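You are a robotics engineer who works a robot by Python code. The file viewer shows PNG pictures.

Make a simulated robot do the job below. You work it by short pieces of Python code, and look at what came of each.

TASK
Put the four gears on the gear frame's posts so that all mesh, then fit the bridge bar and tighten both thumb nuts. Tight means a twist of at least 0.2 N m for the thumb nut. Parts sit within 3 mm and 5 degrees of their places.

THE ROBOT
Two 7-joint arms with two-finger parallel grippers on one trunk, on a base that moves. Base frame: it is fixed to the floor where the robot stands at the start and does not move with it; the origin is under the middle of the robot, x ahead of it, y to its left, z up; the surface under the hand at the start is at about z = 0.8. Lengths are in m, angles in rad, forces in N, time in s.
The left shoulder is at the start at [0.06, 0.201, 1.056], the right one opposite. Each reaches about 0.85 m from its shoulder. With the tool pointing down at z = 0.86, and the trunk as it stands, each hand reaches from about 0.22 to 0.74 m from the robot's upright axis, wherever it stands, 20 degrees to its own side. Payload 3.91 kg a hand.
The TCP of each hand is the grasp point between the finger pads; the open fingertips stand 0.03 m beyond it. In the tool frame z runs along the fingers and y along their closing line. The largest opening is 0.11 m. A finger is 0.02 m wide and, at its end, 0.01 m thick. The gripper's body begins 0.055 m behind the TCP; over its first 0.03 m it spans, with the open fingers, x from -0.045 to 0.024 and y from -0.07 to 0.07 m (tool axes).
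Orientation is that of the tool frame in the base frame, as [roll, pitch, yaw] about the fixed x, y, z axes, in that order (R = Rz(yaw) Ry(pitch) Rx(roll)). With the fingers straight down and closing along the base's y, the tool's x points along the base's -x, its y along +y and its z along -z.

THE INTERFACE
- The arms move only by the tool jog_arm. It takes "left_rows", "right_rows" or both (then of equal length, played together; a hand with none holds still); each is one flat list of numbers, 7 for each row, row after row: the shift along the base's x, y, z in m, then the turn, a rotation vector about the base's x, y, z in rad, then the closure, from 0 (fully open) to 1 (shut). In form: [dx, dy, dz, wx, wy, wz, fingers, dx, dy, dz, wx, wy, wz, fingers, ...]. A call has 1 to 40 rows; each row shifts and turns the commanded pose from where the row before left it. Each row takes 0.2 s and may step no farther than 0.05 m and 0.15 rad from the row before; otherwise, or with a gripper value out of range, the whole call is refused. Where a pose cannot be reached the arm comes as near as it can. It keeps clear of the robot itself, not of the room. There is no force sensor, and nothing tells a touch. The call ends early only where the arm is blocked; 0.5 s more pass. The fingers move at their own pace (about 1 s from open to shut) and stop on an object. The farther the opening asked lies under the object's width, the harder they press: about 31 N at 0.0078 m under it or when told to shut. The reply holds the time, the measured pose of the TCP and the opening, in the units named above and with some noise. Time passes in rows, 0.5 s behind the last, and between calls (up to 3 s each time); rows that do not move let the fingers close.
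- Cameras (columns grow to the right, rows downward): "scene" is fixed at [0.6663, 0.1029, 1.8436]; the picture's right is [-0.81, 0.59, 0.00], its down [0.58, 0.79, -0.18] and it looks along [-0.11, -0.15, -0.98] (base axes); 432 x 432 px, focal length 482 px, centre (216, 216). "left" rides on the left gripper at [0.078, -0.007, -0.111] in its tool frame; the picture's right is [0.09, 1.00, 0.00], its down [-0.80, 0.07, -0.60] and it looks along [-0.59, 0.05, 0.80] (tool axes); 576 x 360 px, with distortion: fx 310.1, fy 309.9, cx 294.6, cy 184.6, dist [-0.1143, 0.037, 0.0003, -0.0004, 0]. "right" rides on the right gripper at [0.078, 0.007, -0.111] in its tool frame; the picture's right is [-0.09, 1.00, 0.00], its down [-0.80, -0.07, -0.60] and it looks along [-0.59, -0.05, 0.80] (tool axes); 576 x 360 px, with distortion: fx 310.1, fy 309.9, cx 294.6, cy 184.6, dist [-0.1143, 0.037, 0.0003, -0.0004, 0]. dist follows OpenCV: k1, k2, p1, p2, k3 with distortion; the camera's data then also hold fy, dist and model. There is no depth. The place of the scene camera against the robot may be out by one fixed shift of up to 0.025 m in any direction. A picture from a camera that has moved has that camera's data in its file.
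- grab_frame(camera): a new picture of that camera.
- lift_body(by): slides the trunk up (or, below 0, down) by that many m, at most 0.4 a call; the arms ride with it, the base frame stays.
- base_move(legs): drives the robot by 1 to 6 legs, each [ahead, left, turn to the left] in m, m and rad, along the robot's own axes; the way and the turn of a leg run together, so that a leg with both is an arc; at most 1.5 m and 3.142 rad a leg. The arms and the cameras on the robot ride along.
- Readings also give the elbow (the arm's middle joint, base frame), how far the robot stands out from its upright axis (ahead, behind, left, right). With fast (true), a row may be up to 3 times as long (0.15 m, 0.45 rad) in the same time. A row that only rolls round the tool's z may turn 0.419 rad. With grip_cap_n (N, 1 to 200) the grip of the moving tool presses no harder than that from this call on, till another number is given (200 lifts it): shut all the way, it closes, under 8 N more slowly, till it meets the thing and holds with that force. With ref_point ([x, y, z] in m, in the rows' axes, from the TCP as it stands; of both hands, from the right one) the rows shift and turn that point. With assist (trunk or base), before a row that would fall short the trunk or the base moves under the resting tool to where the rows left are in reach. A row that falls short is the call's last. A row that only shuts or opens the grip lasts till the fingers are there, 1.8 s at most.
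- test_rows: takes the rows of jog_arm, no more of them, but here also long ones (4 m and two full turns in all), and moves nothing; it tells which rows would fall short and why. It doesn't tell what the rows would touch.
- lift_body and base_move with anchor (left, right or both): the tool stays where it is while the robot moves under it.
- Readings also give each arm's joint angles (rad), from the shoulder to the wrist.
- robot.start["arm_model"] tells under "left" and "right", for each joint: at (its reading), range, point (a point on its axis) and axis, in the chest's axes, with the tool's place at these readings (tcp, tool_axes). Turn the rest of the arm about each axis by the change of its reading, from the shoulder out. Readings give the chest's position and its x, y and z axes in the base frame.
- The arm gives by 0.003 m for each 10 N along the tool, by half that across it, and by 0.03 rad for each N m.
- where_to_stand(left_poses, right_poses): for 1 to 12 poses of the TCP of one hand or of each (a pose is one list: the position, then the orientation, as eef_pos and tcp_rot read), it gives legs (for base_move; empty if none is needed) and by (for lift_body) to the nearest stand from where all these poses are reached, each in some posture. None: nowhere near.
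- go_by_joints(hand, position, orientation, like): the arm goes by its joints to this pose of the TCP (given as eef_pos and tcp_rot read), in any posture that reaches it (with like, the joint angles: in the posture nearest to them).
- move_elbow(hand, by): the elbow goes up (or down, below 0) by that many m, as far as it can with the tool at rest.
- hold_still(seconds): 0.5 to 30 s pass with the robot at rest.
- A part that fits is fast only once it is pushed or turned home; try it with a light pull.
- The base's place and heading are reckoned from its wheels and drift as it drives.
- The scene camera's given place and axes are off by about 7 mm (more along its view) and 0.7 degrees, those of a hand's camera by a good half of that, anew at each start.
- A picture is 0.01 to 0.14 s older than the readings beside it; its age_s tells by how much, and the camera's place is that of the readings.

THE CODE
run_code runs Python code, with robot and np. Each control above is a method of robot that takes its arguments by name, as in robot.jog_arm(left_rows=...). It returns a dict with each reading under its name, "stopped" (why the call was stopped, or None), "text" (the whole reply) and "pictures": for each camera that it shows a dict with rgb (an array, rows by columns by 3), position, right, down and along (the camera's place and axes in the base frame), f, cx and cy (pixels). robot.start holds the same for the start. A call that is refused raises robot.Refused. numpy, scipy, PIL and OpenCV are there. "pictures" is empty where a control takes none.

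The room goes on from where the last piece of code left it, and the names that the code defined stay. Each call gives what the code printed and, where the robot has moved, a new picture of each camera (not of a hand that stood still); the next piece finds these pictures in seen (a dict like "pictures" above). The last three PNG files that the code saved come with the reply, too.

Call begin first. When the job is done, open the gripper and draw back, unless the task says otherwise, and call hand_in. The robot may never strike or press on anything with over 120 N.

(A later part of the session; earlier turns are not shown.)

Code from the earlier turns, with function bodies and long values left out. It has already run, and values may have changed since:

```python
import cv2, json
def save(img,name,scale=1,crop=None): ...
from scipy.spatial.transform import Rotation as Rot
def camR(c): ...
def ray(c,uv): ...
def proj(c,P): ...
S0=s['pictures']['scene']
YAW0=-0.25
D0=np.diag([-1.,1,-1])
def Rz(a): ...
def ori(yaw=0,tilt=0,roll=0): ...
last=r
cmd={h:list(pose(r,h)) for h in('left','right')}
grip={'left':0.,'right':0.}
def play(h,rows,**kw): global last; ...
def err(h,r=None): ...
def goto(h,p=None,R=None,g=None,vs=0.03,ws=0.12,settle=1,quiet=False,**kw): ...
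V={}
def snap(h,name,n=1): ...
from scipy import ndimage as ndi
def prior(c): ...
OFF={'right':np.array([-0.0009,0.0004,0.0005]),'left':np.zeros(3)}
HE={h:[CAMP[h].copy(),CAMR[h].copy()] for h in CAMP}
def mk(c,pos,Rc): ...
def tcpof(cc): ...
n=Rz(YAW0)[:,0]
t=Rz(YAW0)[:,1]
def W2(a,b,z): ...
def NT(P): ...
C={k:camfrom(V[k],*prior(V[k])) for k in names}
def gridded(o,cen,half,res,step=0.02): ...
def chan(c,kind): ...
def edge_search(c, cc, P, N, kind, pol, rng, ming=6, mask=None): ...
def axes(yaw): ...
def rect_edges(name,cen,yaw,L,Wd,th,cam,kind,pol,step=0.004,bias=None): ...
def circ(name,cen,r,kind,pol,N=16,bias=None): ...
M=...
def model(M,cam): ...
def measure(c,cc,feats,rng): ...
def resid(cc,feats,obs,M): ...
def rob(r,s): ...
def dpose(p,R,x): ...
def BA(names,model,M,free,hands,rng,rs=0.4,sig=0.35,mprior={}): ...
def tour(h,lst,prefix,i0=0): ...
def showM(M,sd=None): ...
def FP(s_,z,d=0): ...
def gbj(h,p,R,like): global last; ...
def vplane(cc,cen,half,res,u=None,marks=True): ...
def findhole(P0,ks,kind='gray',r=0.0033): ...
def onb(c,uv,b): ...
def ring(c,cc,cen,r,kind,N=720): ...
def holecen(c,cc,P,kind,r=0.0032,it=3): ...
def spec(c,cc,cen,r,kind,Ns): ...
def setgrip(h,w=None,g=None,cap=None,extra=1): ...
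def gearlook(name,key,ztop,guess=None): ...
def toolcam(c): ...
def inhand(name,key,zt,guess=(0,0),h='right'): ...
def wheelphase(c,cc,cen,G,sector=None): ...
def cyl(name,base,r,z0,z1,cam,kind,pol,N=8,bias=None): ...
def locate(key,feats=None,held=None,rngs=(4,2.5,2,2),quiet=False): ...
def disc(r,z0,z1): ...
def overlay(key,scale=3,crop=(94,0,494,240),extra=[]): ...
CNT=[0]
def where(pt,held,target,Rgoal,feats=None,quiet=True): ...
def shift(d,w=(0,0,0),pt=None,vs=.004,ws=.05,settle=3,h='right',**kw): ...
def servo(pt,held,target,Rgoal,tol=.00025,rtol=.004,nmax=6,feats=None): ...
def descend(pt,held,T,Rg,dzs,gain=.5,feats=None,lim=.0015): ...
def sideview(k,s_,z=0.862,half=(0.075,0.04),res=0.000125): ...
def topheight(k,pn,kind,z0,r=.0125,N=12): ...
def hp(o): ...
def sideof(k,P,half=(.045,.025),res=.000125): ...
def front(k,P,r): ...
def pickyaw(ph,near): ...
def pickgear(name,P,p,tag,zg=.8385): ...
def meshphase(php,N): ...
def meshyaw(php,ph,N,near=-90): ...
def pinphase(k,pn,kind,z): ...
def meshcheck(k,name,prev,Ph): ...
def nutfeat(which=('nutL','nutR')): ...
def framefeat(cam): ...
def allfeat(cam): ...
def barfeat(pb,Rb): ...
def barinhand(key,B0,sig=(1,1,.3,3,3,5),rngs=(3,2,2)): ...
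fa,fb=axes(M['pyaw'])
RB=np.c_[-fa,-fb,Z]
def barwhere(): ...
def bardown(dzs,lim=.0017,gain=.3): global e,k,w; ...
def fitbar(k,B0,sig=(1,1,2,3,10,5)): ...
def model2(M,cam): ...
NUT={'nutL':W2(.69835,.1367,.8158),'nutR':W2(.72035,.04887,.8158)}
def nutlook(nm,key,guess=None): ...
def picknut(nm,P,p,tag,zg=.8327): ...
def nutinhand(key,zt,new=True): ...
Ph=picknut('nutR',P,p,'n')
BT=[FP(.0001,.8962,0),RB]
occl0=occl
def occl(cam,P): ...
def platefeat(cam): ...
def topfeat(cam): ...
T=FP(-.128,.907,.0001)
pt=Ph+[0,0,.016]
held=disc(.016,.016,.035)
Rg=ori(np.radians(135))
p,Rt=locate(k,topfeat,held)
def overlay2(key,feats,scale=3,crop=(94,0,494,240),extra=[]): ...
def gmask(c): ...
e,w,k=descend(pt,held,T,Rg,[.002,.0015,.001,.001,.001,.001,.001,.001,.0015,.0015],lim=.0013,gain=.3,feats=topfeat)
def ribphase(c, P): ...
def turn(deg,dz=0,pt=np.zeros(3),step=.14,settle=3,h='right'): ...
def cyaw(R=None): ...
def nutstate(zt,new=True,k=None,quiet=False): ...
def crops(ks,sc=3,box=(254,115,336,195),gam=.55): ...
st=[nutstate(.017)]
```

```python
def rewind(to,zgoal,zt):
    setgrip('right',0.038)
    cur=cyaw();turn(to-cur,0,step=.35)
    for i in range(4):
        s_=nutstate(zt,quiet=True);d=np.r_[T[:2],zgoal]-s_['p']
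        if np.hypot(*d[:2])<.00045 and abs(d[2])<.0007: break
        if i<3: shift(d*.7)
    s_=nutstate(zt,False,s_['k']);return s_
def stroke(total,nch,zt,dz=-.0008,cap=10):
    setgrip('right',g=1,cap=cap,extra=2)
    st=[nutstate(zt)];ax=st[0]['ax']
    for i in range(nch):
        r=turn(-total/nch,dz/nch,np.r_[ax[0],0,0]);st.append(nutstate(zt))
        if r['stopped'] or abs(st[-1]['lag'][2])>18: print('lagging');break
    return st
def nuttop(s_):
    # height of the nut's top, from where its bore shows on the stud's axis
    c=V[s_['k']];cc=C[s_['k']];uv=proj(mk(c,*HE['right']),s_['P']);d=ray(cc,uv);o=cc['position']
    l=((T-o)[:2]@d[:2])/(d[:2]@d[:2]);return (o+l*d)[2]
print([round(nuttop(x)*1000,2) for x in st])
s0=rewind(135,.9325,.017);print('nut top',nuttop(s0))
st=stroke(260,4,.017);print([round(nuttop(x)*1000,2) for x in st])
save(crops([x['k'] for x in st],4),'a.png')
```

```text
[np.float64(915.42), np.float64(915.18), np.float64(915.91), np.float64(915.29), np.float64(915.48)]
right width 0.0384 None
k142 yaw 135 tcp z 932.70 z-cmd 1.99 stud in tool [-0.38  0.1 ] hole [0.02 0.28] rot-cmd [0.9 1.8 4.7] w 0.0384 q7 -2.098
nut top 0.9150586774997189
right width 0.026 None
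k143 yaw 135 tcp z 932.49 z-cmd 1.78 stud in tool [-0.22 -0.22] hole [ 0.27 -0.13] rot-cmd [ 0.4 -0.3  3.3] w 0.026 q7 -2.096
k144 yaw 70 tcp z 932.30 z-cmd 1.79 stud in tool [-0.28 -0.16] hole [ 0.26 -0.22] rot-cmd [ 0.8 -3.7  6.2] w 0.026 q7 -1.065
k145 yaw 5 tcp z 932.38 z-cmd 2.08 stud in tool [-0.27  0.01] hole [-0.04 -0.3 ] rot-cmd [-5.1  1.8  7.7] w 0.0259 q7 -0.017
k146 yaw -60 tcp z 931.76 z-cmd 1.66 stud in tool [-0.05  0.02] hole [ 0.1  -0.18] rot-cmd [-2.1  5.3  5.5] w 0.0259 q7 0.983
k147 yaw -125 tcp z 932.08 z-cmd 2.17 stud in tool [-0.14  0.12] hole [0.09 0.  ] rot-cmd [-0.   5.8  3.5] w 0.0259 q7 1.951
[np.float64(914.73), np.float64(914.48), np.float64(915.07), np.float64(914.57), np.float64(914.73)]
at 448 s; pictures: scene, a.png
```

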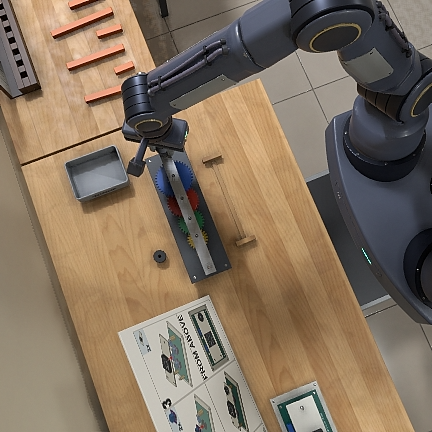

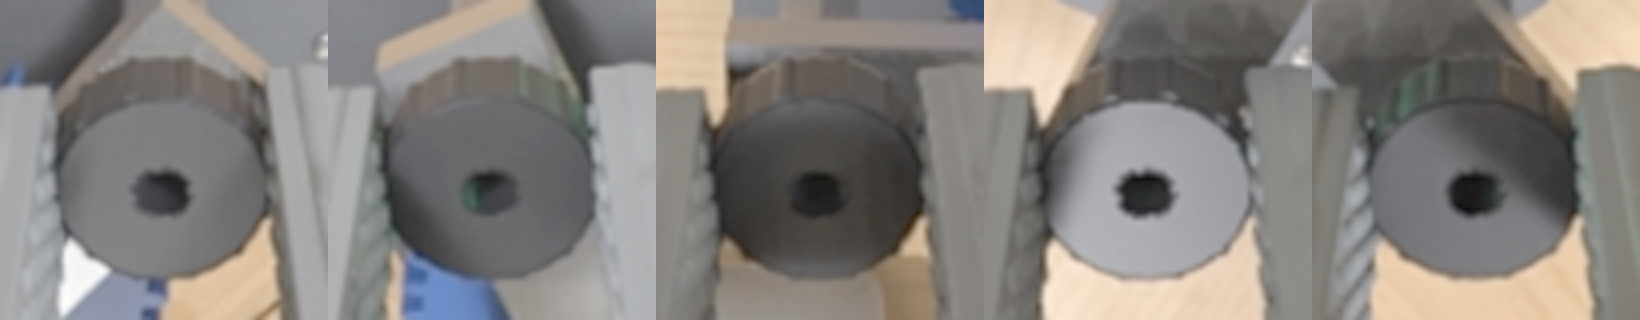

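```python
rows=[]
for j in range(2):
    s0=rewind(135,.9320-.0005*j,.017);print('nut top',round(nuttop(s0)*1000,2))
    st=stroke(270,6,.017);print([round(nuttop(x)*1000,2) for x in st])
    rows.append(crops([x['k'] for x in st],3))
    if len(st)<7: break
wd=max(r.shape[1] for r in rows)
save(np.vstack([np.pad(r,((0,0),(0,wd-r.shape[1]),(0,0))) for r in rows]),'a.png')
```

```text
right width 0.0377 None
k150 yaw 135 tcp z 931.46 z-cmd 2.17 stud in tool [-0.13  0.33] hole [-0.01  0.46] rot-cmd [1.5 1.6 6.3] w 0.0377 q7 -2.1
nut top 914.26
right width 0.0263 None
k151 yaw 135 tcp z 931.50 z-cmd 2.22 stud in tool [ 0.52 -0.12] hole [ 0.88 -0.13] rot-cmd [2.5 1.6 7.3] w 0.0263 q7 -2.103
k152 yaw 90 tcp z 931.73 z-cmd 2.58 stud in tool [ 0.41 -0.29] hole [ 0.94 -0.27] rot-cmd [ 0.2 -2.6  3.1] w 0.0264 q7 -1.377
k153 yaw 45 tcp z 931.08 z-cmd 2.07 stud in tool [0.62 0.06] hole [ 0.77 -0.36] rot-cmd [-1.1  1.7  6.3] w 0.0263 q7 -0.648
k154 yaw -0 tcp z 931.49 z-cmd 2.61 stud in tool [0.48 0.06] hole [ 0.6 -0.2] rot-cmd [-4.5  0.6  4.9] w 0.0263 q7 0.061
k155 yaw -45 tcp z 930.95 z-cmd 2.20 stud in tool [ 0.72 -0.02] hole [ 0.78 -0.23] rot-cmd [-1.1  6.   3.2] w 0.0263 q7 0.752
k156 yaw -90 tcp z 930.95 z-cmd 2.33 stud in tool [ 0.67 -0.  ] hole [ 0.91 -0.13] rot-cmd [2.3 4.6 4.9] w 0.0263 q7 1.426
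k157 yaw -135 tcp z 931.25 z-cmd 2.76 stud in tool [ 0.8  -0.02] hole [ 0.89 -0.19] rot-cmd [1.5 3.4 8.3] w 0.0264 q7 2.086
[np.float64(913.93), np.float64(913.91), np.float64(913.9), np.float64(914.35), np.float64(913.89), np.float64(913.6), np.float64(914.12)]
right width 0.0384 None
k160 yaw 135 tcp z 931.48 z-cmd 3.79 stud in tool [0.05 0.32] hole [0.66 0.54] rot-cmd [-0.4  0.1  5.7] w 0.0384 q7 -2.086
nut top 913.5
right width 0.0265 None
k161 yaw 135 tcp z 931.03 z-cmd 3.34 stud in tool [-0.19 -0.  ] hole [ 0.56 -0.16] rot-cmd [2.1 2.2 5.4] w 0.0265 q7 -2.091
k162 yaw 90 tcp z 931.44 z-cmd 3.89 stud in tool [-0.26 -0.23] hole [0.54 0.09] rot-cmd [-0.2  1.6  4.5] w 0.0265 q7 -1.368
k163 yaw 45 tcp z 931.19 z-cmd 3.77 stud in tool [-0.33 -0.05] hole [ 0.47 -0.33] rot-cmd [-0.6  2.4  5.8] w 0.0265 q7 -0.651
k164 yaw 0 tcp z 931.35 z-cmd 4.07 stud in tool [-0.04 -0.07] hole [ 0.43 -0.2 ] rot-cmd [-0.8  2.4  9.9] w 0.0265 q7 0.049
k165 yaw -45 tcp z 930.86 z-cmd 3.71 stud in tool [ 0.17 -0.07] hole [ 0.61 -0.22] rot-cmd [0.8 3.5 2.2] w 0.0265 q7 0.749
k166 yaw -90 tcp z 930.55 z-cmd 3.53 stud in tool [0.25 0.03] hole [0.59 0.01] rot-cmd [1.  2.1 1. ] w 0.0265 q7 1.429
k167 yaw -135 tcp z 931.01 z-cmd 4.13 stud in tool [ 0.07 -0.04] hole [ 0.48 -0.08] rot-cmd [-1.4  4.3  2.6] w 0.0265 q7 2.11
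[np.float64(912.9), np.float64(913.15), np.float64(912.99), np.float64(913.64), np.float64(913.19), np.float64(913.03), np.float64(913.38)]
at 487 s; pictures: scene, right, a.png
```

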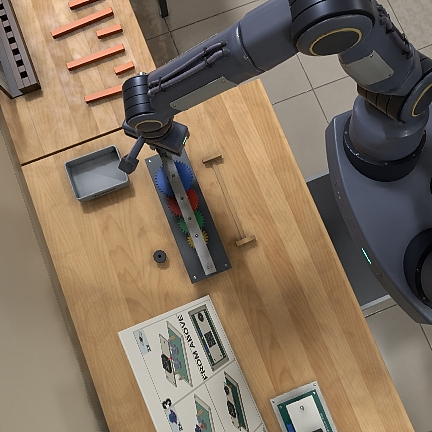

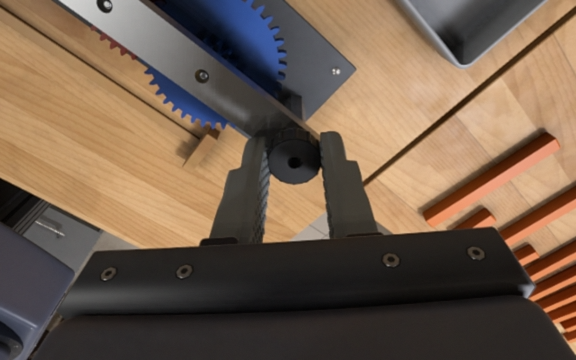

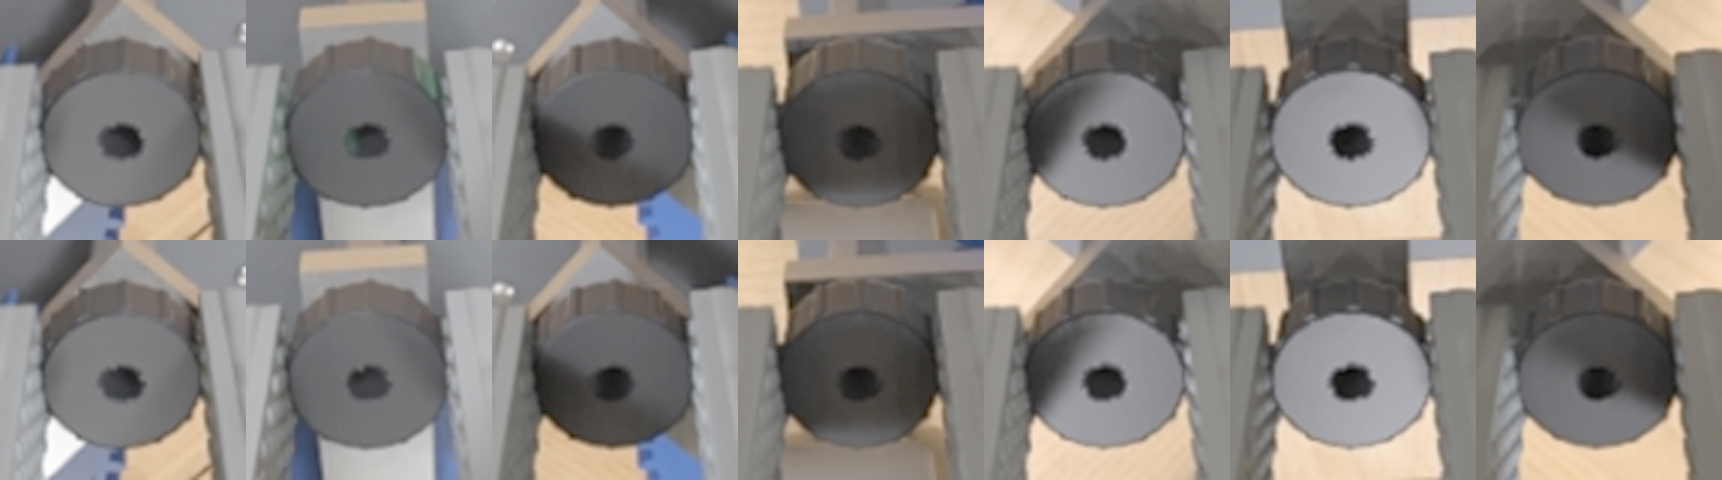

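```python
s0=rewind(135,.9312,.018);print('nut top',round(nuttop(s0)*1000,2))
st=stroke(270,6,.018);print([round(nuttop(x)*1000,2) for x in st])
save(crops([x['k'] for x in st],3),'a.png')
```

```text
right width 0.0385 None
k168 yaw 135 tcp z 931.29 z-cmd 4.41 stud in tool [-0.38 -0.05] hole [-0.08 -0.01] rot-cmd [0.8 1.8 7.5] w 0.0385 q7 -2.096
nut top 912.82
right width 0.0263 None
k169 yaw 135 tcp z 931.32 z-cmd 4.43 stud in tool [-0.48 -0.13] hole [ 0.15 -0.1 ] rot-cmd [5.5 1.9 7. ] w 0.0263 q7 -2.101
k170 yaw 90 tcp z 931.61 z-cmd 4.85 stud in tool [-0.52 -0.24] hole [ 0.25 -0.  ] rot-cmd [ 0.6 -0.3  5.5] w 0.0263 q7 -1.375
k171 yaw 45 tcp z 931.09 z-cmd 4.47 stud in tool [-0.39 -0.01] hole [ 0.1  -0.28] rot-cmd [-3.6 -1.2  2.8] w 0.0263 q7 -0.651
k172 yaw 0 tcp z 931.17 z-cmd 4.69 stud in tool [-0.35  0.01] hole [-0.07 -0.29] rot-cmd [-6.3  0.4  2.3] w 0.0263 q7 0.073
k173 yaw -45 tcp z 930.75 z-cmd 4.40 stud in tool [-0.22 -0.06] hole [ 0.03 -0.24] rot-cmd [-3.7  5.4  5.8] w 0.0263 q7 0.763
k174 yaw -90 tcp z 930.63 z-cmd 4.42 stud in tool [-0.28  0.03] hole [-0.03  0.05] rot-cmd [-1.6  4.3  2.9] w 0.0263 q7 1.445
k175 yaw -135 tcp z 930.89 z-cmd 4.80 stud in tool [-0.41  0.05] hole [-0.26 -0.05] rot-cmd [-3.3  4.4  1.3] w 0.0263 q7 2.11
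[np.float64(912.34), np.float64(912.37), np.float64(912.36), np.float64(912.79), np.float64(912.4), np.float64(912.25), np.float64(912.67)]
at 506 s; pictures: scene, a.png
```

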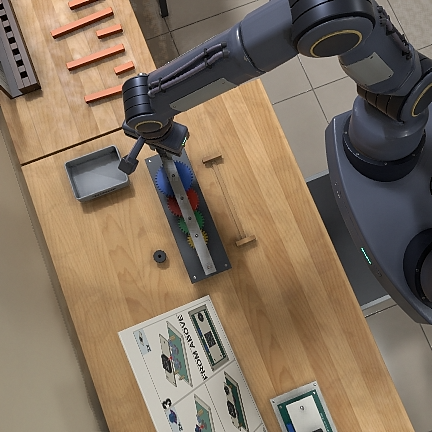

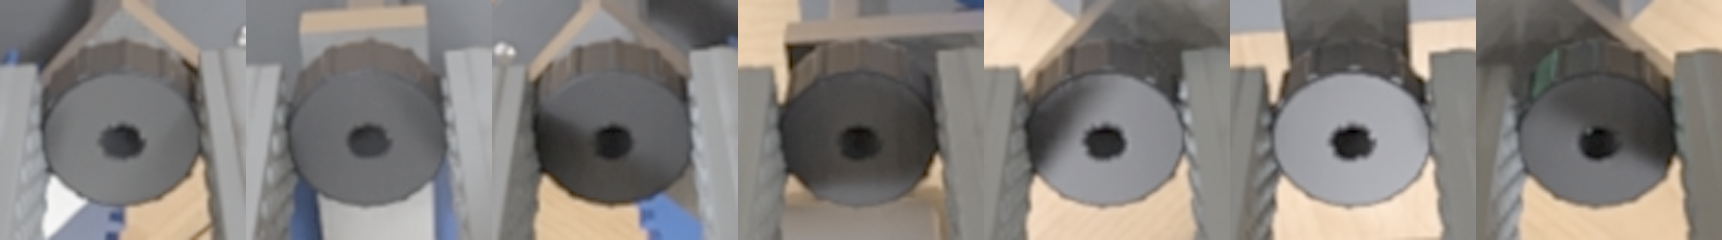

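```python
s0=rewind(135,.9310,.019);print('nut top',round(nuttop(s0)*1000,2))
st=stroke(270,6,.019,dz=-.0006);print([round(nuttop(x)*1000,2) for x in st])
save(crops([x['k'] for x in st],3),'a.png')
```

```text
right width 0.0381 None
k178 yaw 135 tcp z 930.77 z-cmd 5.50 stud in tool [-0.16  0.24] hole [-0.28  0.42] rot-cmd [ 0.4 -3.1  6.4] w 0.0381 q7 -2.08
nut top 911.93
right width 0.0262 None
k179 yaw 135 tcp z 930.38 z-cmd 5.11 stud in tool [ 0.43 -0.12] hole [ 0.43 -0.19] rot-cmd [ 4.3 -0.1  6.8] w 0.0262 q7 -2.089
k180 yaw 90 tcp z 930.72 z-cmd 5.55 stud in tool [ 0.23 -0.24] hole [ 0.19 -0.02] rot-cmd [ 4.2 -2.4 11. ] w 0.0262 q7 -1.377
k181 yaw 45 tcp z 929.97 z-cmd 4.89 stud in tool [0.26 0.05] hole [-0.06 -0.31] rot-cmd [ 1.8 -4.8  6.8] w 0.0262 q7 -0.653
k182 yaw 0 tcp z 930.18 z-cmd 5.21 stud in tool [0.98 0.07] hole [ 0.52 -0.24] rot-cmd [-0.7  1.9 15.1] w 0.0263 q7 0.047
k183 yaw -45 tcp z 930.05 z-cmd 5.17 stud in tool [ 1.36 -0.01] hole [ 0.99 -0.29] rot-cmd [-5.   4.5  7.9] w 0.0262 q7 0.752
k184 yaw -90 tcp z 930.34 z-cmd 5.56 stud in tool [0.93 0.04] hole [ 0.66 -0.1 ] rot-cmd [-1.3  7.3  5.9] w 0.0264 q7 1.431
k185 yaw -135 tcp z 931.27 z-cmd 6.60 stud in tool [1.29 0.02] hole [ 0.98 -0.2 ] rot-cmd [ 2.9  7.2 11.2] w 0.026 q7 2.107
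[np.float64(911.4), np.float64(911.76), np.float64(911.51), np.float64(911.96), np.float64(911.68), np.float64(911.77), np.float64(912.78)]
at 525 s; pictures: scene, a.png
```

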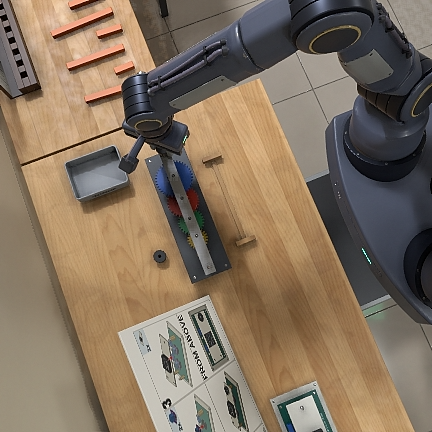

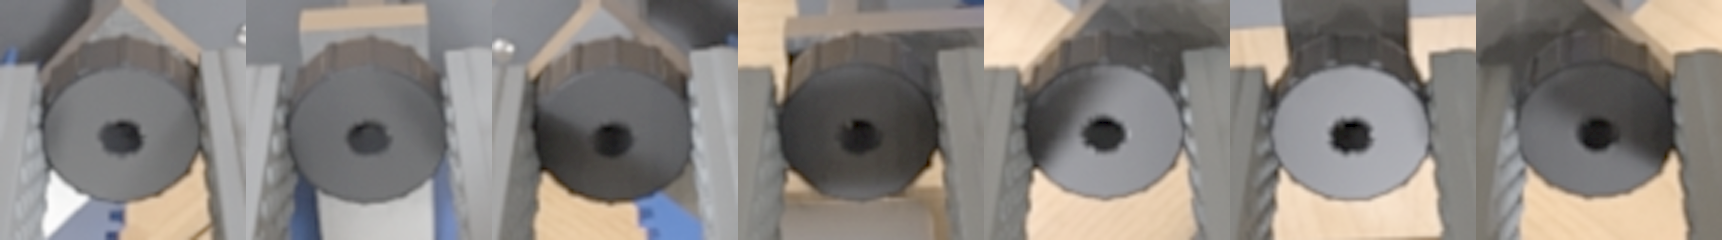

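```python
def framecheck():
    c=snap('scene','sc',3);a=S0['rgb'].astype(np.float32).mean(2);b=c['rgb'].astype(np.float32).mean(2);out=[]
    for nm,(x,y) in {'plateL far':(193,281),'plateL near':(230,268),'plateR far':(146,160),'plateR near':(182,146),'nutL':(159,256),'tray':(75,195),'easel':(121,333)}.items():
        A=a[y-6:y+7,x-6:x+7];B=cv2.resize(b[y-10:y+11,x-10:x+11],None,fx=8,fy=8,interpolation=cv2.INTER_CUBIC);A=cv2.resize(A,None,fx=8,fy=8,interpolation=cv2.INTER_CUBIC)
        m=cv2.matchTemplate(B,A,cv2.TM_CCOEFF_NORMED);i,j=np.unravel_index(m.argmax(),m.shape);out.append('%s %.1f,%.1f mm (%.2f)'%(nm,(j-32)/8*2.1,(i-32)/8*2.1,m.max()))
    print('; '.join(out))
framecheck()
s0=rewind(90,.9305,.019)
def twist(steps,deg,zt,label):
    L=[];ks=[]
    for i in range(steps):
        r=turn(-deg,0,settle=2);s_=nutstate(zt,quiet=True);c=V[s_['k']]
        rd=Rot.from_matrix(c['tcp'][1]@c['cmd'][1].T).as_rotvec()[2]*1000
        L.append((s_['lag'][2],rd,c['w']*1000,s_['ax'][0]*1000));ks.append(s_['k'])
        if r['stopped'] or s_['lag'][2]>32: print('stop');break
    L=np.array(L);print(label,'seen',L[:,0].round(0),'read',L[:,1].round(0),'w',L[:,2],'x',L[:,3].round(1),'mean',L[:,:2].mean(0).round(1));return ks,L
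ks,L=twist(6,3,.019,'open')
setgrip('right',g=1,cap=20,extra=2)
s_=nutstate(.019)
ks,L=twist(7,3,.019,'20N')
framecheck()
save(np.vstack([crops([s_['k']]+ks[:3],5),crops((ks[3:]+ks[-1:]*4)[:4],5)]),'a.png')
```

```text
plateL far 0.0,-0.3 mm (0.96); plateL near -0.3,-0.5 mm (0.52); plateR far 0.0,0.0 mm (1.00); plateR near 3.4,8.4 mm (0.25); nutL 0.0,0.0 mm (0.98); tray 0.0,0.0 mm (0.99); easel 0.0,0.0 mm (0.99)
right width 0.0377 None
k189 yaw 90 tcp z 930.92 z-cmd 5.73 stud in tool [-0.08  0.41] hole [0.25 0.68] rot-cmd [-0.3  1.3  6.4] w 0.0377 q7 -1.37
open seen [12.  8. 11. 11. 10. 10.] read [13. 10. 13. 12. 11. 10.] w [37.7 37.7 37.7 37.7 37.7 37.7] x [0.6 0.7 0.8 1.1 0.2 0.8] mean [10.3 11.4]
right width 0.0262 None
k196 yaw 72 tcp z 930.58 z-cmd 5.39 stud in tool [ 0.18 -0.11] hole [ 0.56 -0.11] rot-cmd [-2.1 -1.3 11.1] w 0.0262 q7 -1.084
20N seen [17. 19. 15. 18. 16. 18. 15.] read [17. 20. 14. 18. 13. 18. 14.] w [26.2 26.2 26.2 26.2 26.2 26.2 26.2] x [ 0.1 -0.  -0.   0.1  0.1  0.1  0.2] mean [16.7 16.4]
plateL far 0.0,0.0 mm (1.00); plateL near -0.3,-0.3 mm (0.59); plateR far 0.0,0.5 mm (0.64); plateR near -0.5,-0.5 mm (0.27); nutL 0.0,0.0 mm (0.98); tray 0.0,0.0 mm (0.99); easel 0.3,0.0 mm (1.00)
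at 543 s; pictures: scene, right, a.png
```

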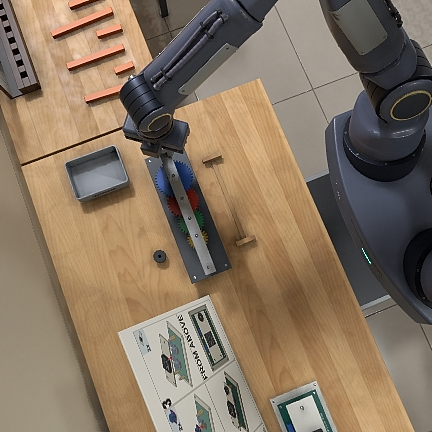

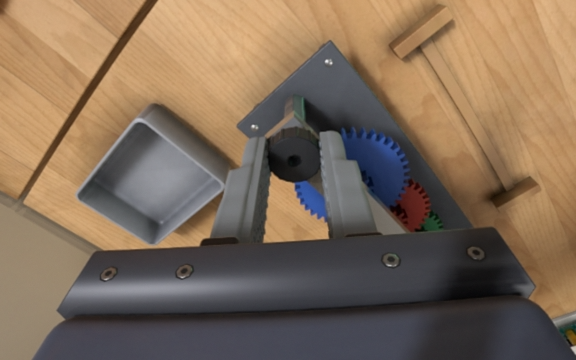

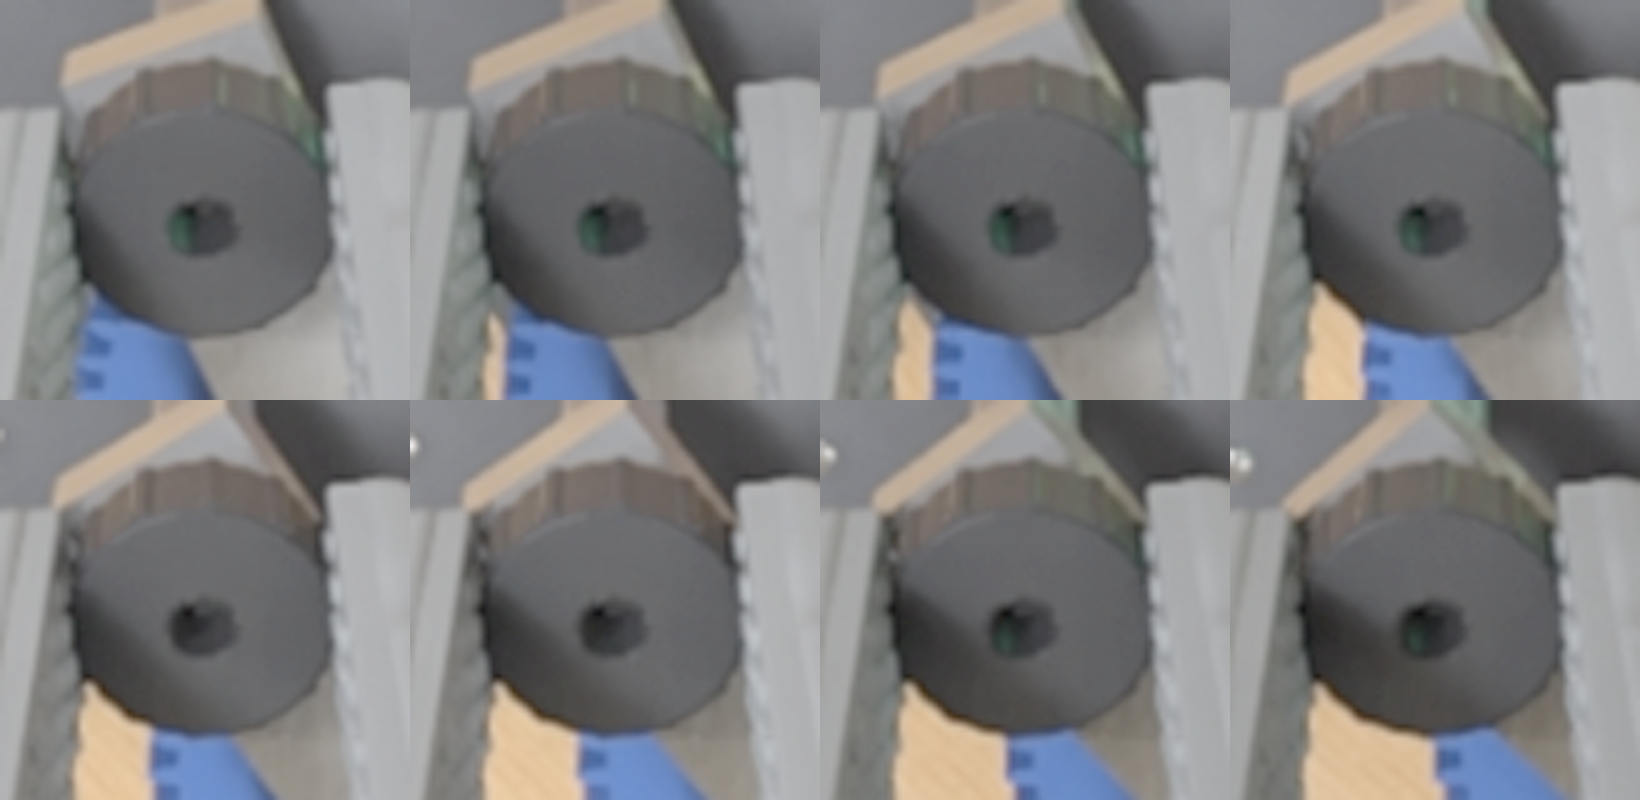

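```python
k0=ks[-1]
ks,L=twist(7,5,.019,'20N')
framecheck()
save(np.vstack([crops([k0]+ks[:3],5),crops((ks[3:]+ks[-1:]*4)[:4],5)]),'a.png')
```

```text
20N seen [18. 20. 20. 19. 13. 18. 16.] read [17. 17. 15. 16. 11. 18. 14.] w [26.2 26.3 26.1 26.1 26.  25.6 25.5] x [ 0.2  0.8  0.3  0.3  0.4 -0.2 -0. ] mean [17.8 15.4]
plateL far 0.0,0.0 mm (1.00); plateL near -0.3,-0.3 mm (0.58); plateR far 0.0,0.3 mm (0.98); plateR near 0.0,-4.2 mm (0.40); nutL 0.0,0.0 mm (0.98); tray 0.0,0.0 mm (0.99); easel 0.3,0.0 mm (1.00)
at 548 s; pictures: scene, right, a.png
```

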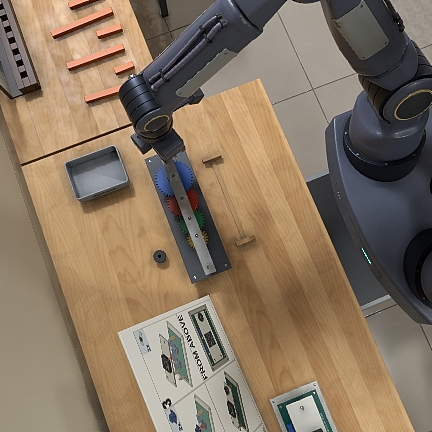

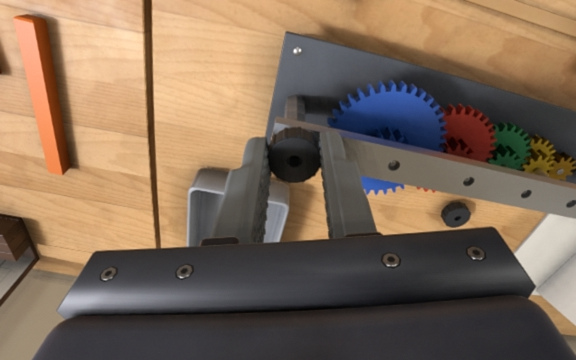

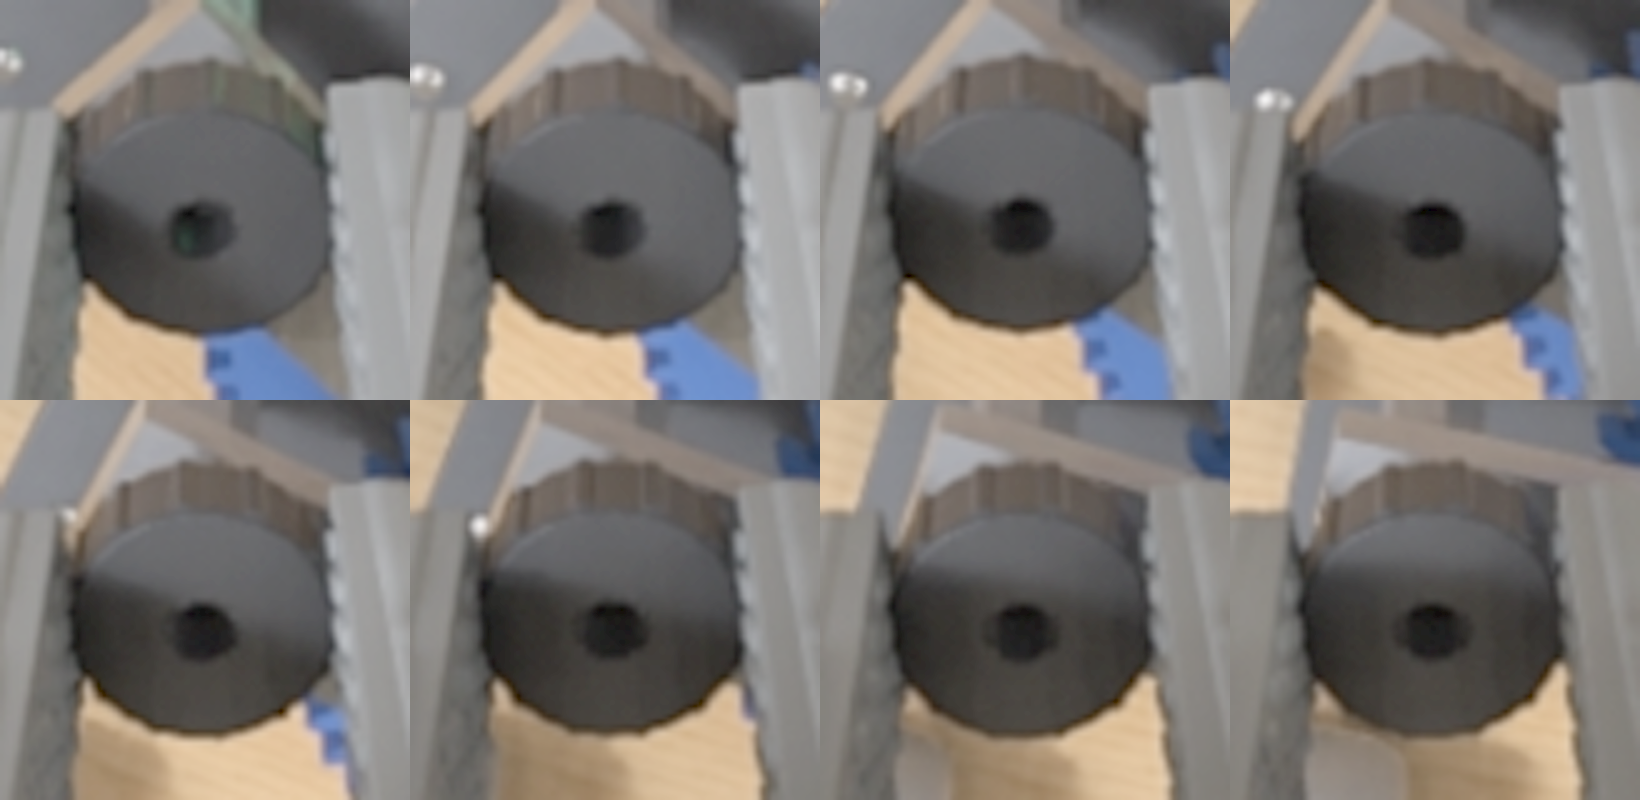

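```python
s0=rewind(90,.9305,.019)
turn(-6,0)
setgrip('right',g=1,cap=28,extra=2)
s_=nutstate(.019)
ks,L1=twist(11,3,.019,'28N')
framecheck()
k0=s_['k']
s0=rewind(90,.9305,.019);turn(-6,0)
ks0,L0_=twist(len(ks),3,.019,'open')
print('extra twist mrad',(L1-L0_)[:,0].round(0),'N m',((L1-L0_)[2:,:2].mean(0)/30).round(2))
kk=([k0]+ks+ks[-1:]*12)[:12]
save(np.vstack([crops(kk[:6],3.5),crops(kk[6:],3.5)]),'a.png')
```

```text
right width 0.0375 None
k213 yaw 90 tcp z 930.58 z-cmd 5.78 stud in tool [0.11 0.06] hole [0.32 0.35] rot-cmd [-0.5 -3.9  6.7] w 0.0375 q7 -1.374
right width 0.0256 None
k214 yaw 84 tcp z 930.39 z-cmd 5.59 stud in tool [ 0.2  -0.29] hole [0.43 0.02] rot-cmd [0.6 1.3 5.8] w 0.0256 q7 -1.279
28N seen [13. 15. 15. 18. 20. 19. 17. 18. 18. 19. 18.] read [13. 17. 17. 21. 21. 19. 16. 17. 17. 19. 17.] w [25.5 25.3 25.2 25.2 25.2 25.3 25.3 25.3 25.3 25.3 25.3] x [-0.2  0.   0.4  0.3  0.2  0.1  0.3  0.1  0.2  0.2  0.2] mean [17.3 17.7]
plateL far 0.0,0.0 mm (1.00); plateL near -0.3,-0.3 mm (0.58); plateR far 0.0,0.5 mm (0.57); plateR near -0.5,-0.3 mm (0.29); nutL 0.0,0.0 mm (0.98); tray 0.0,0.0 mm (0.99); easel 0.3,0.0 mm (1.00)
right width 0.0381 None
k226 yaw 90 tcp z 929.99 z-cmd 5.20 stud in tool [-0.07  0.3 ] hole [-0.15  0.6 ] rot-cmd [-2.9 -4.5  8.7] w 0.0381 q7 -1.36
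open seen [ 9.  9.  9.  9.  8. 11. 12. 12. 10. 10. 10.] read [11. 11. 12. 10.  8. 12. 12. 12. 11. 11. 11.] w [38.1 38.1 38.1 38.1 38.1 38.1 38.1 38.1 38.1 38.1 38.1] x [ 0.5  0.2  0.3  0.7  0.3 -0.  -0.6  0.7  0.5  0.7  0.3] mean [ 9.9 11. ]
extra twist mrad [ 5.  6.  6.  9. 12.  8.  5.  5.  8.  9.  9.] N m [0.26 0.24]
at 573 s; pictures: scene, right, a.png
```

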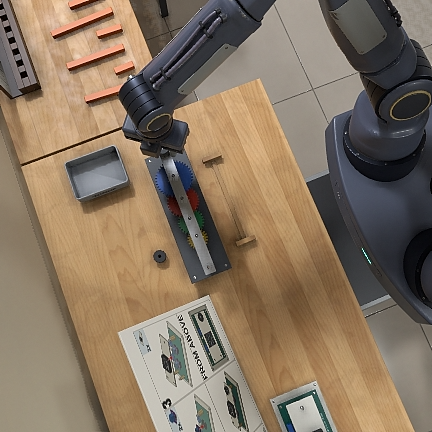

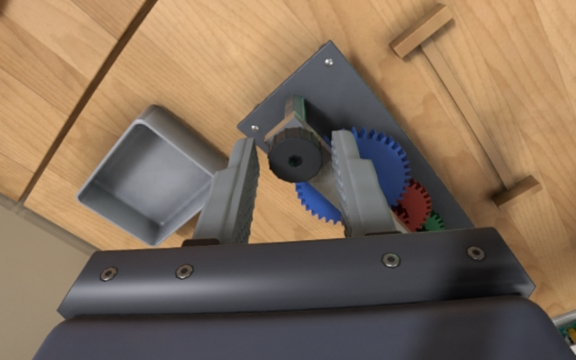

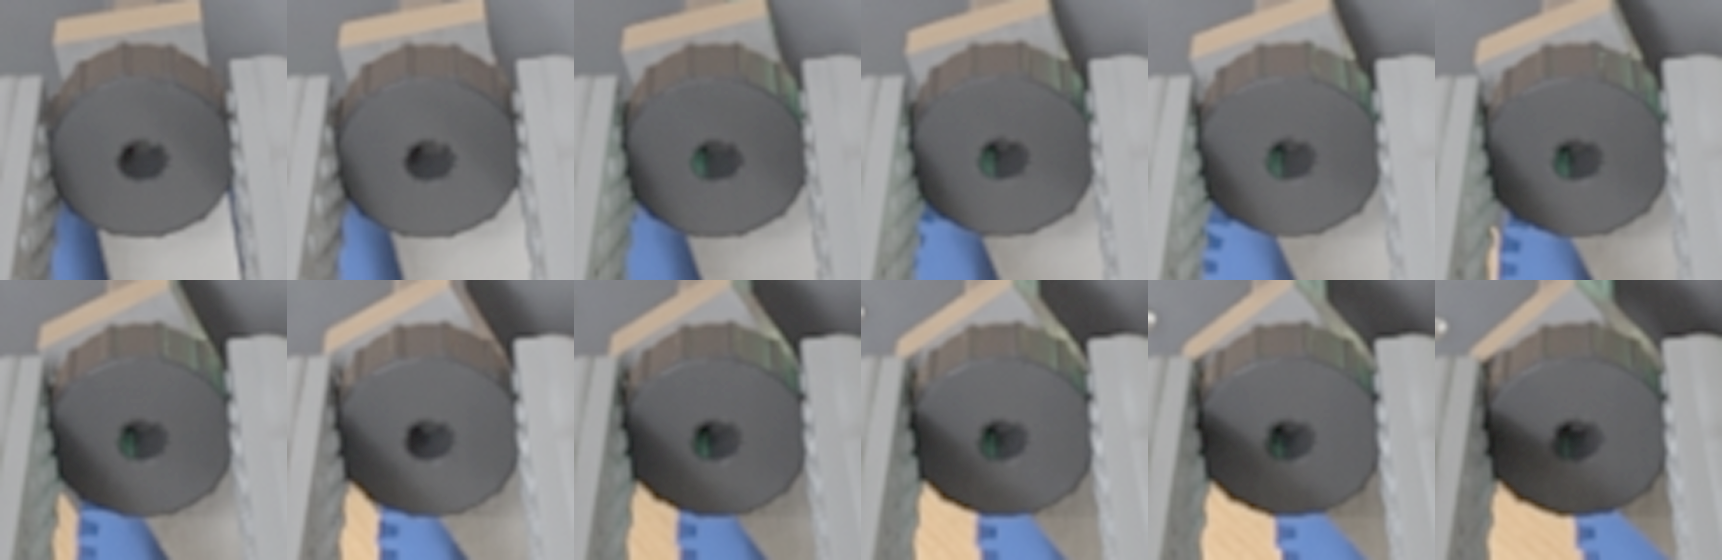

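```python
def ribshift(k1,k2,zt=.019):
    out=[]
    vs=[]
    for k in(k1,k2):
        cc=toolcam(V[k]);P,r=holecen(V[k],cc,[0,0,-zt],'gray',.0033);P=ori().T@P;P[1]=0;vs.append(ribphase(V[k],P))
    a,b=vs;sh=np.arange(-16,17);cs=[np.corrcoef(a[30:-30],b[30+s_:len(b)-30+s_])[0,1] for s_ in sh]
    return sh[int(np.argmax(cs))]*.5
kk=[k0]+ks;print('slip per step in the last twist',[float(ribshift(a,b)) for a,b in zip(kk[:-1],kk[1:])])
s0=rewind(96,.9305,.019);turn(-6,0)
ks0,L0_=twist(12,4,.019,'open')
s0=rewind(96,.9305,.019);turn(-6,0)
setgrip('right',g=1,cap=28,extra=2)
def tighten(L0_,deg,zt,lim=13):
    s_=nutstate(zt);kk=[s_['k']];ex=[];sl=[]
    for i in range(len(L0_)):
        r=turn(-deg,0,settle=2);s_=nutstate(zt,quiet=True);kk.append(s_['k']);c=V[s_['k']]
        rd=Rot.from_matrix(c['tcp'][1]@c['cmd'][1].T).as_rotvec()[2]*1000
        ex.append((s_['lag'][2]-L0_[i,0]+rd-L0_[i,1])/2);sl.append(float(ribshift(kk[-2],kk[-1],zt)))
        print('%d extra %.1f slip %.1f w %.1f'%(i,ex[-1],sl[-1],c['w']*1000),end=' | ')
        if r['stopped'] or (i>=2 and np.mean(ex[-3:])>lim): break
    print();return kk
kk=tighten(L0_,4,.019)
framecheck()
kk=(kk+kk[-1:]*14)[:14]
save(np.vstack([crops(kk[:7],3),crops(kk[7:],3)]),'a.png')
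```

```text
slip per step in the last twist [1.5, 3.5, 2.0, 0.0, 0.0, 0.5, -0.5, 1.0, 0.0, 0.5, 0.5]
right width 0.0381 None
k241 yaw 96 tcp z 930.60 z-cmd 5.45 stud in tool [-0.13  0.01] hole [0.   0.51] rot-cmd [-1.9 -0.7  6.9] w 0.0381 q7 -1.461
open seen [ 9.  5. 12. 12. 11. 11. 13. 12. 12.  7. 12. 12.] read [10.  5. 15. 15. 11. 14. 12. 12. 12.  7. 13. 13.] w [38.1 38.1 38.1 38.1 38.1 38.1 38.1 38.1 38.1 38.1 38.1 38.1] x [ 0.3 -0.5  0.4 -0.3  0.5 -0.5  0.3 -0.5  0.8 -0.2  0.5  0.5] mean [10.7 11.6]
right width 0.0381 None
k255 yaw 96 tcp z 930.24 z-cmd 5.22 stud in tool [0.23 0.26] hole [0.  0.7] rot-cmd [ 4.2 -2.6  4.5] w 0.0381 q7 -1.468
right width 0.0255 None
k256 yaw 90 tcp z 930.42 z-cmd 5.40 stud in tool [ 0.01 -0.32] hole [ 0.1  -0.07] rot-cmd [ 3.5 -1.2  6.7] w 0.0255 q7 -1.374
0 extra 4.9 slip 3.5 w 25.5 | 1 extra 15.2 slip 3.5 w 25.0 | 2 extra 3.3 slip 1.0 w 25.4 | 3 extra 4.8 slip 2.0 w 25.4 | 4 extra 7.2 slip 0.5 w 25.4 | 5 extra 10.0 slip 0.0 w 24.9 | 6 extra 11.3 slip -1.0 w 25.1 | 7 extra 9.9 slip 1.5 w 25.1 | 8 extra 8.3 slip -0.5 w 25.1 | 9 extra 11.9 slip 0.5 w 25.1 | 10 extra 8.7 slip 0.5 w 25.1 | 11 extra 9.0 slip 0.5 w 25.1 | 
plateL far 0.0,0.0 mm (1.00); plateL near -0.3,-0.3 mm (0.58); plateR far 0.0,0.3 mm (0.65); plateR near 2.1,5.5 mm (0.23); nutL 0.0,0.0 mm (0.98); tray 0.0,0.0 mm (0.99); easel 0.0,0.0 mm (1.00)
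at 600 s; pictures: scene, right, a.png
```

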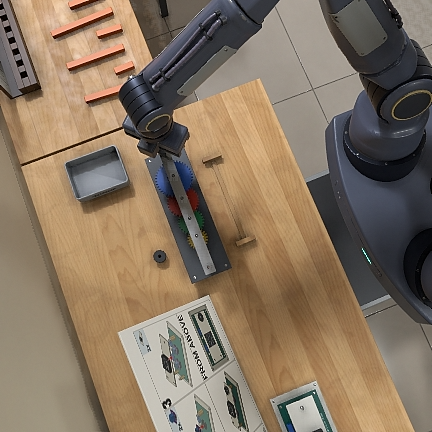

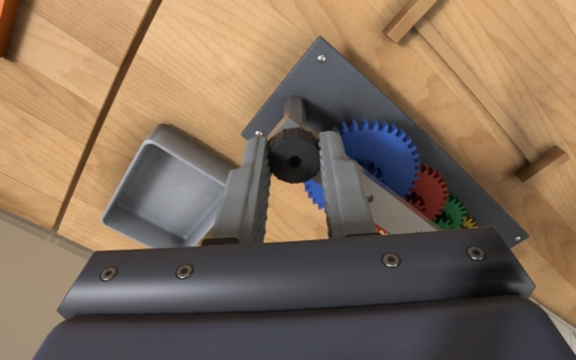

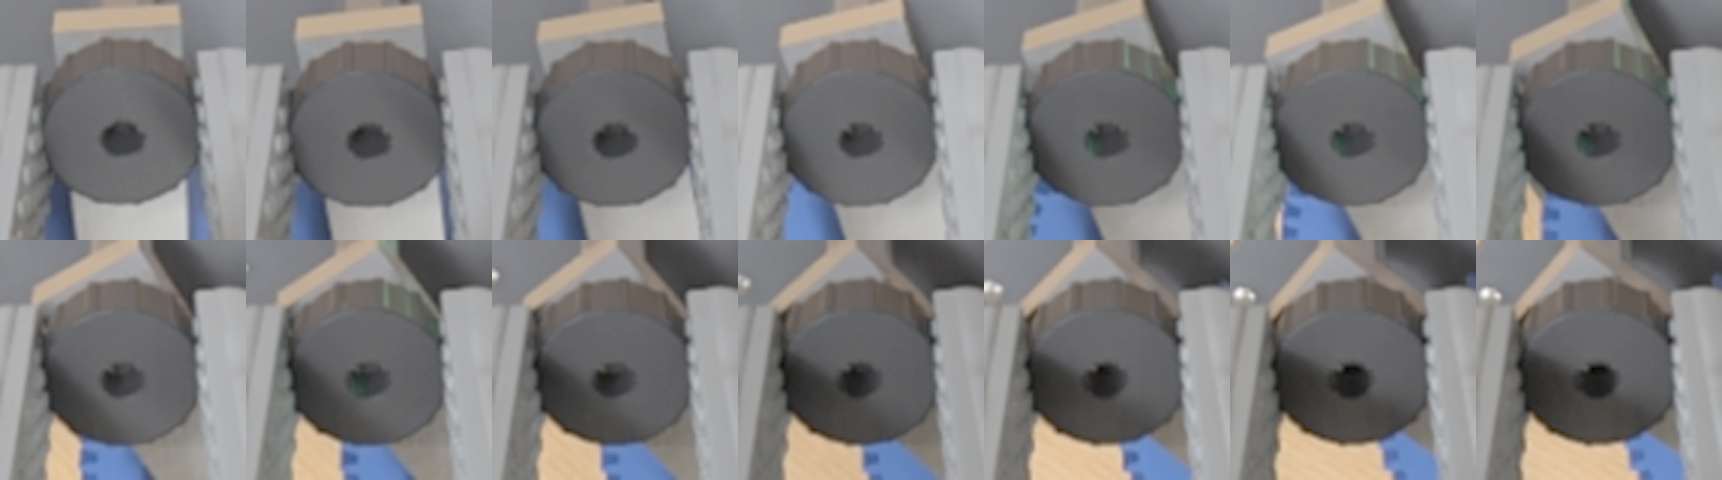

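```python
k1=kk[-1];setgrip('right',0.042);s_=nutstate(.019);print('spring back deg',ribshift(k1,s_['k']),'top',nuttop(s_))
goto('right',np.r_[cmd['right'][0][:2],.99],vs=.015,quiet=True)
# re-anchor my record of the command on the reading
print(err('right'));cmd['right'][0]=np.array(last['right_eef_pos'])-OFF['right']
goto('right',NUT['nutL']+[0,0,.17],ori(0),quiet=True)
goto('right',NUT['nutL']+[0,0,.06],vs=.015,settle=3)
P,p,R=nutlook('nutL','m0')
```

```text
right width 0.0426 None
k269 yaw 42 tcp z 928.38 z-cmd 3.36 stud in tool [1.36 0.  ] hole [1.08 0.01] rot-cmd [-0.9  2.3 10.9] w 0.0426 q7 -0.609
spring back deg -0.5 top 0.9098206543529606
(array([-3.1144,  0.5635,  6.2   ]), array([-2.0201,  3.0062, 12.5548]))
right at [0.7081, -0.0409, 0.8748] err mm [-2.4 -0.6 -1. ] mrad [-4.   3.1  6.4] w 0.0426 q [-0.211, 0.981, -0.038, 1.276, -0.379, 0.988, 0.41]
nutL hole [0.6977 0.1363 0.8158] r 3.34 in tool [-0.76 -0.01 59.39] tcp [0.697  0.1364 0.8752]
at 607 s; pictures: scene, right
```

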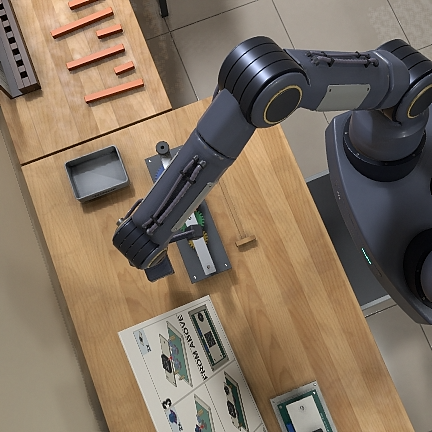

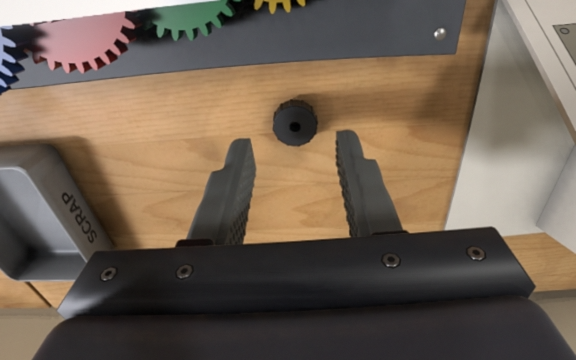

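```python
Ph=picknut('nutL',P,p,'m')
goto('right',np.r_[cmd['right'][0][:2],.99],vs=.02,quiet=True)
T=FP(.128,.907,.0001);pt=Ph+[0,0,.016]
goto('right',W2(.62,.14,.99),ori(np.radians(70)),quiet=True)
Rg=ori(np.radians(135));goto('right',T+[0,0,.99-.907],Rg,quiet=True)
goto('right',T+[0,0,.008]-Rg@pt,Rg,vs=.012,settle=3)
e,w,k=where(pt,held,T,Rg,feats=topfeat,quiet=False)
save(overlay2(k,topfeat,4,(144,20,444,240),[circ('',FP(.128,.8962,.0001),.003,0,0,12)[0][1]]),'b.png')
```

```text
nutL hole [0.6987 0.1362 0.8158] r 3.36 in tool [-0.54 -0.26 36.03] tcp [0.6982 0.1365 0.8518]
nutL hole [0.6987 0.1365 0.8158] r 3.34 in tool [-0.01  0.6  16.04] tcp [0.6987 0.1359 0.8318]
right width 0.0263 None
nutL hole [0.6983 0.1356 0.8158] r 3.37 in tool [-0.22 -0.16 16.57] tcp [0.698  0.1358 0.8324]
nut in hand [-0.08 -0.17 16.3 ] r 3.38 w 0.0263
right at [0.6408, 0.0452, 0.9471] err mm [-1.  -0.1 -0.2] mrad [-0.3  0.5  6.4] w 0.0263 q [-0.108, 0.808, 0.454, 1.548, -0.71, 1.134, -1.494]
k270 n 183 med 0.1 dx [-0.51 -0.06  0.51 -1.1  -6.91  1.06] sd [0.05 0.13 0.14 0.82 0.44 0.55] ['plate0', 'plate1', 'plate2', 'bar0', 'bar1']
k270 err ntz mm [-1.18 -0.49  8.5 ] rot [ 1.1 -4.1  6.1] tcp z - cmd 0.50 w 0.0263
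at 622 s; pictures: scene, right, a.png, b.png
```

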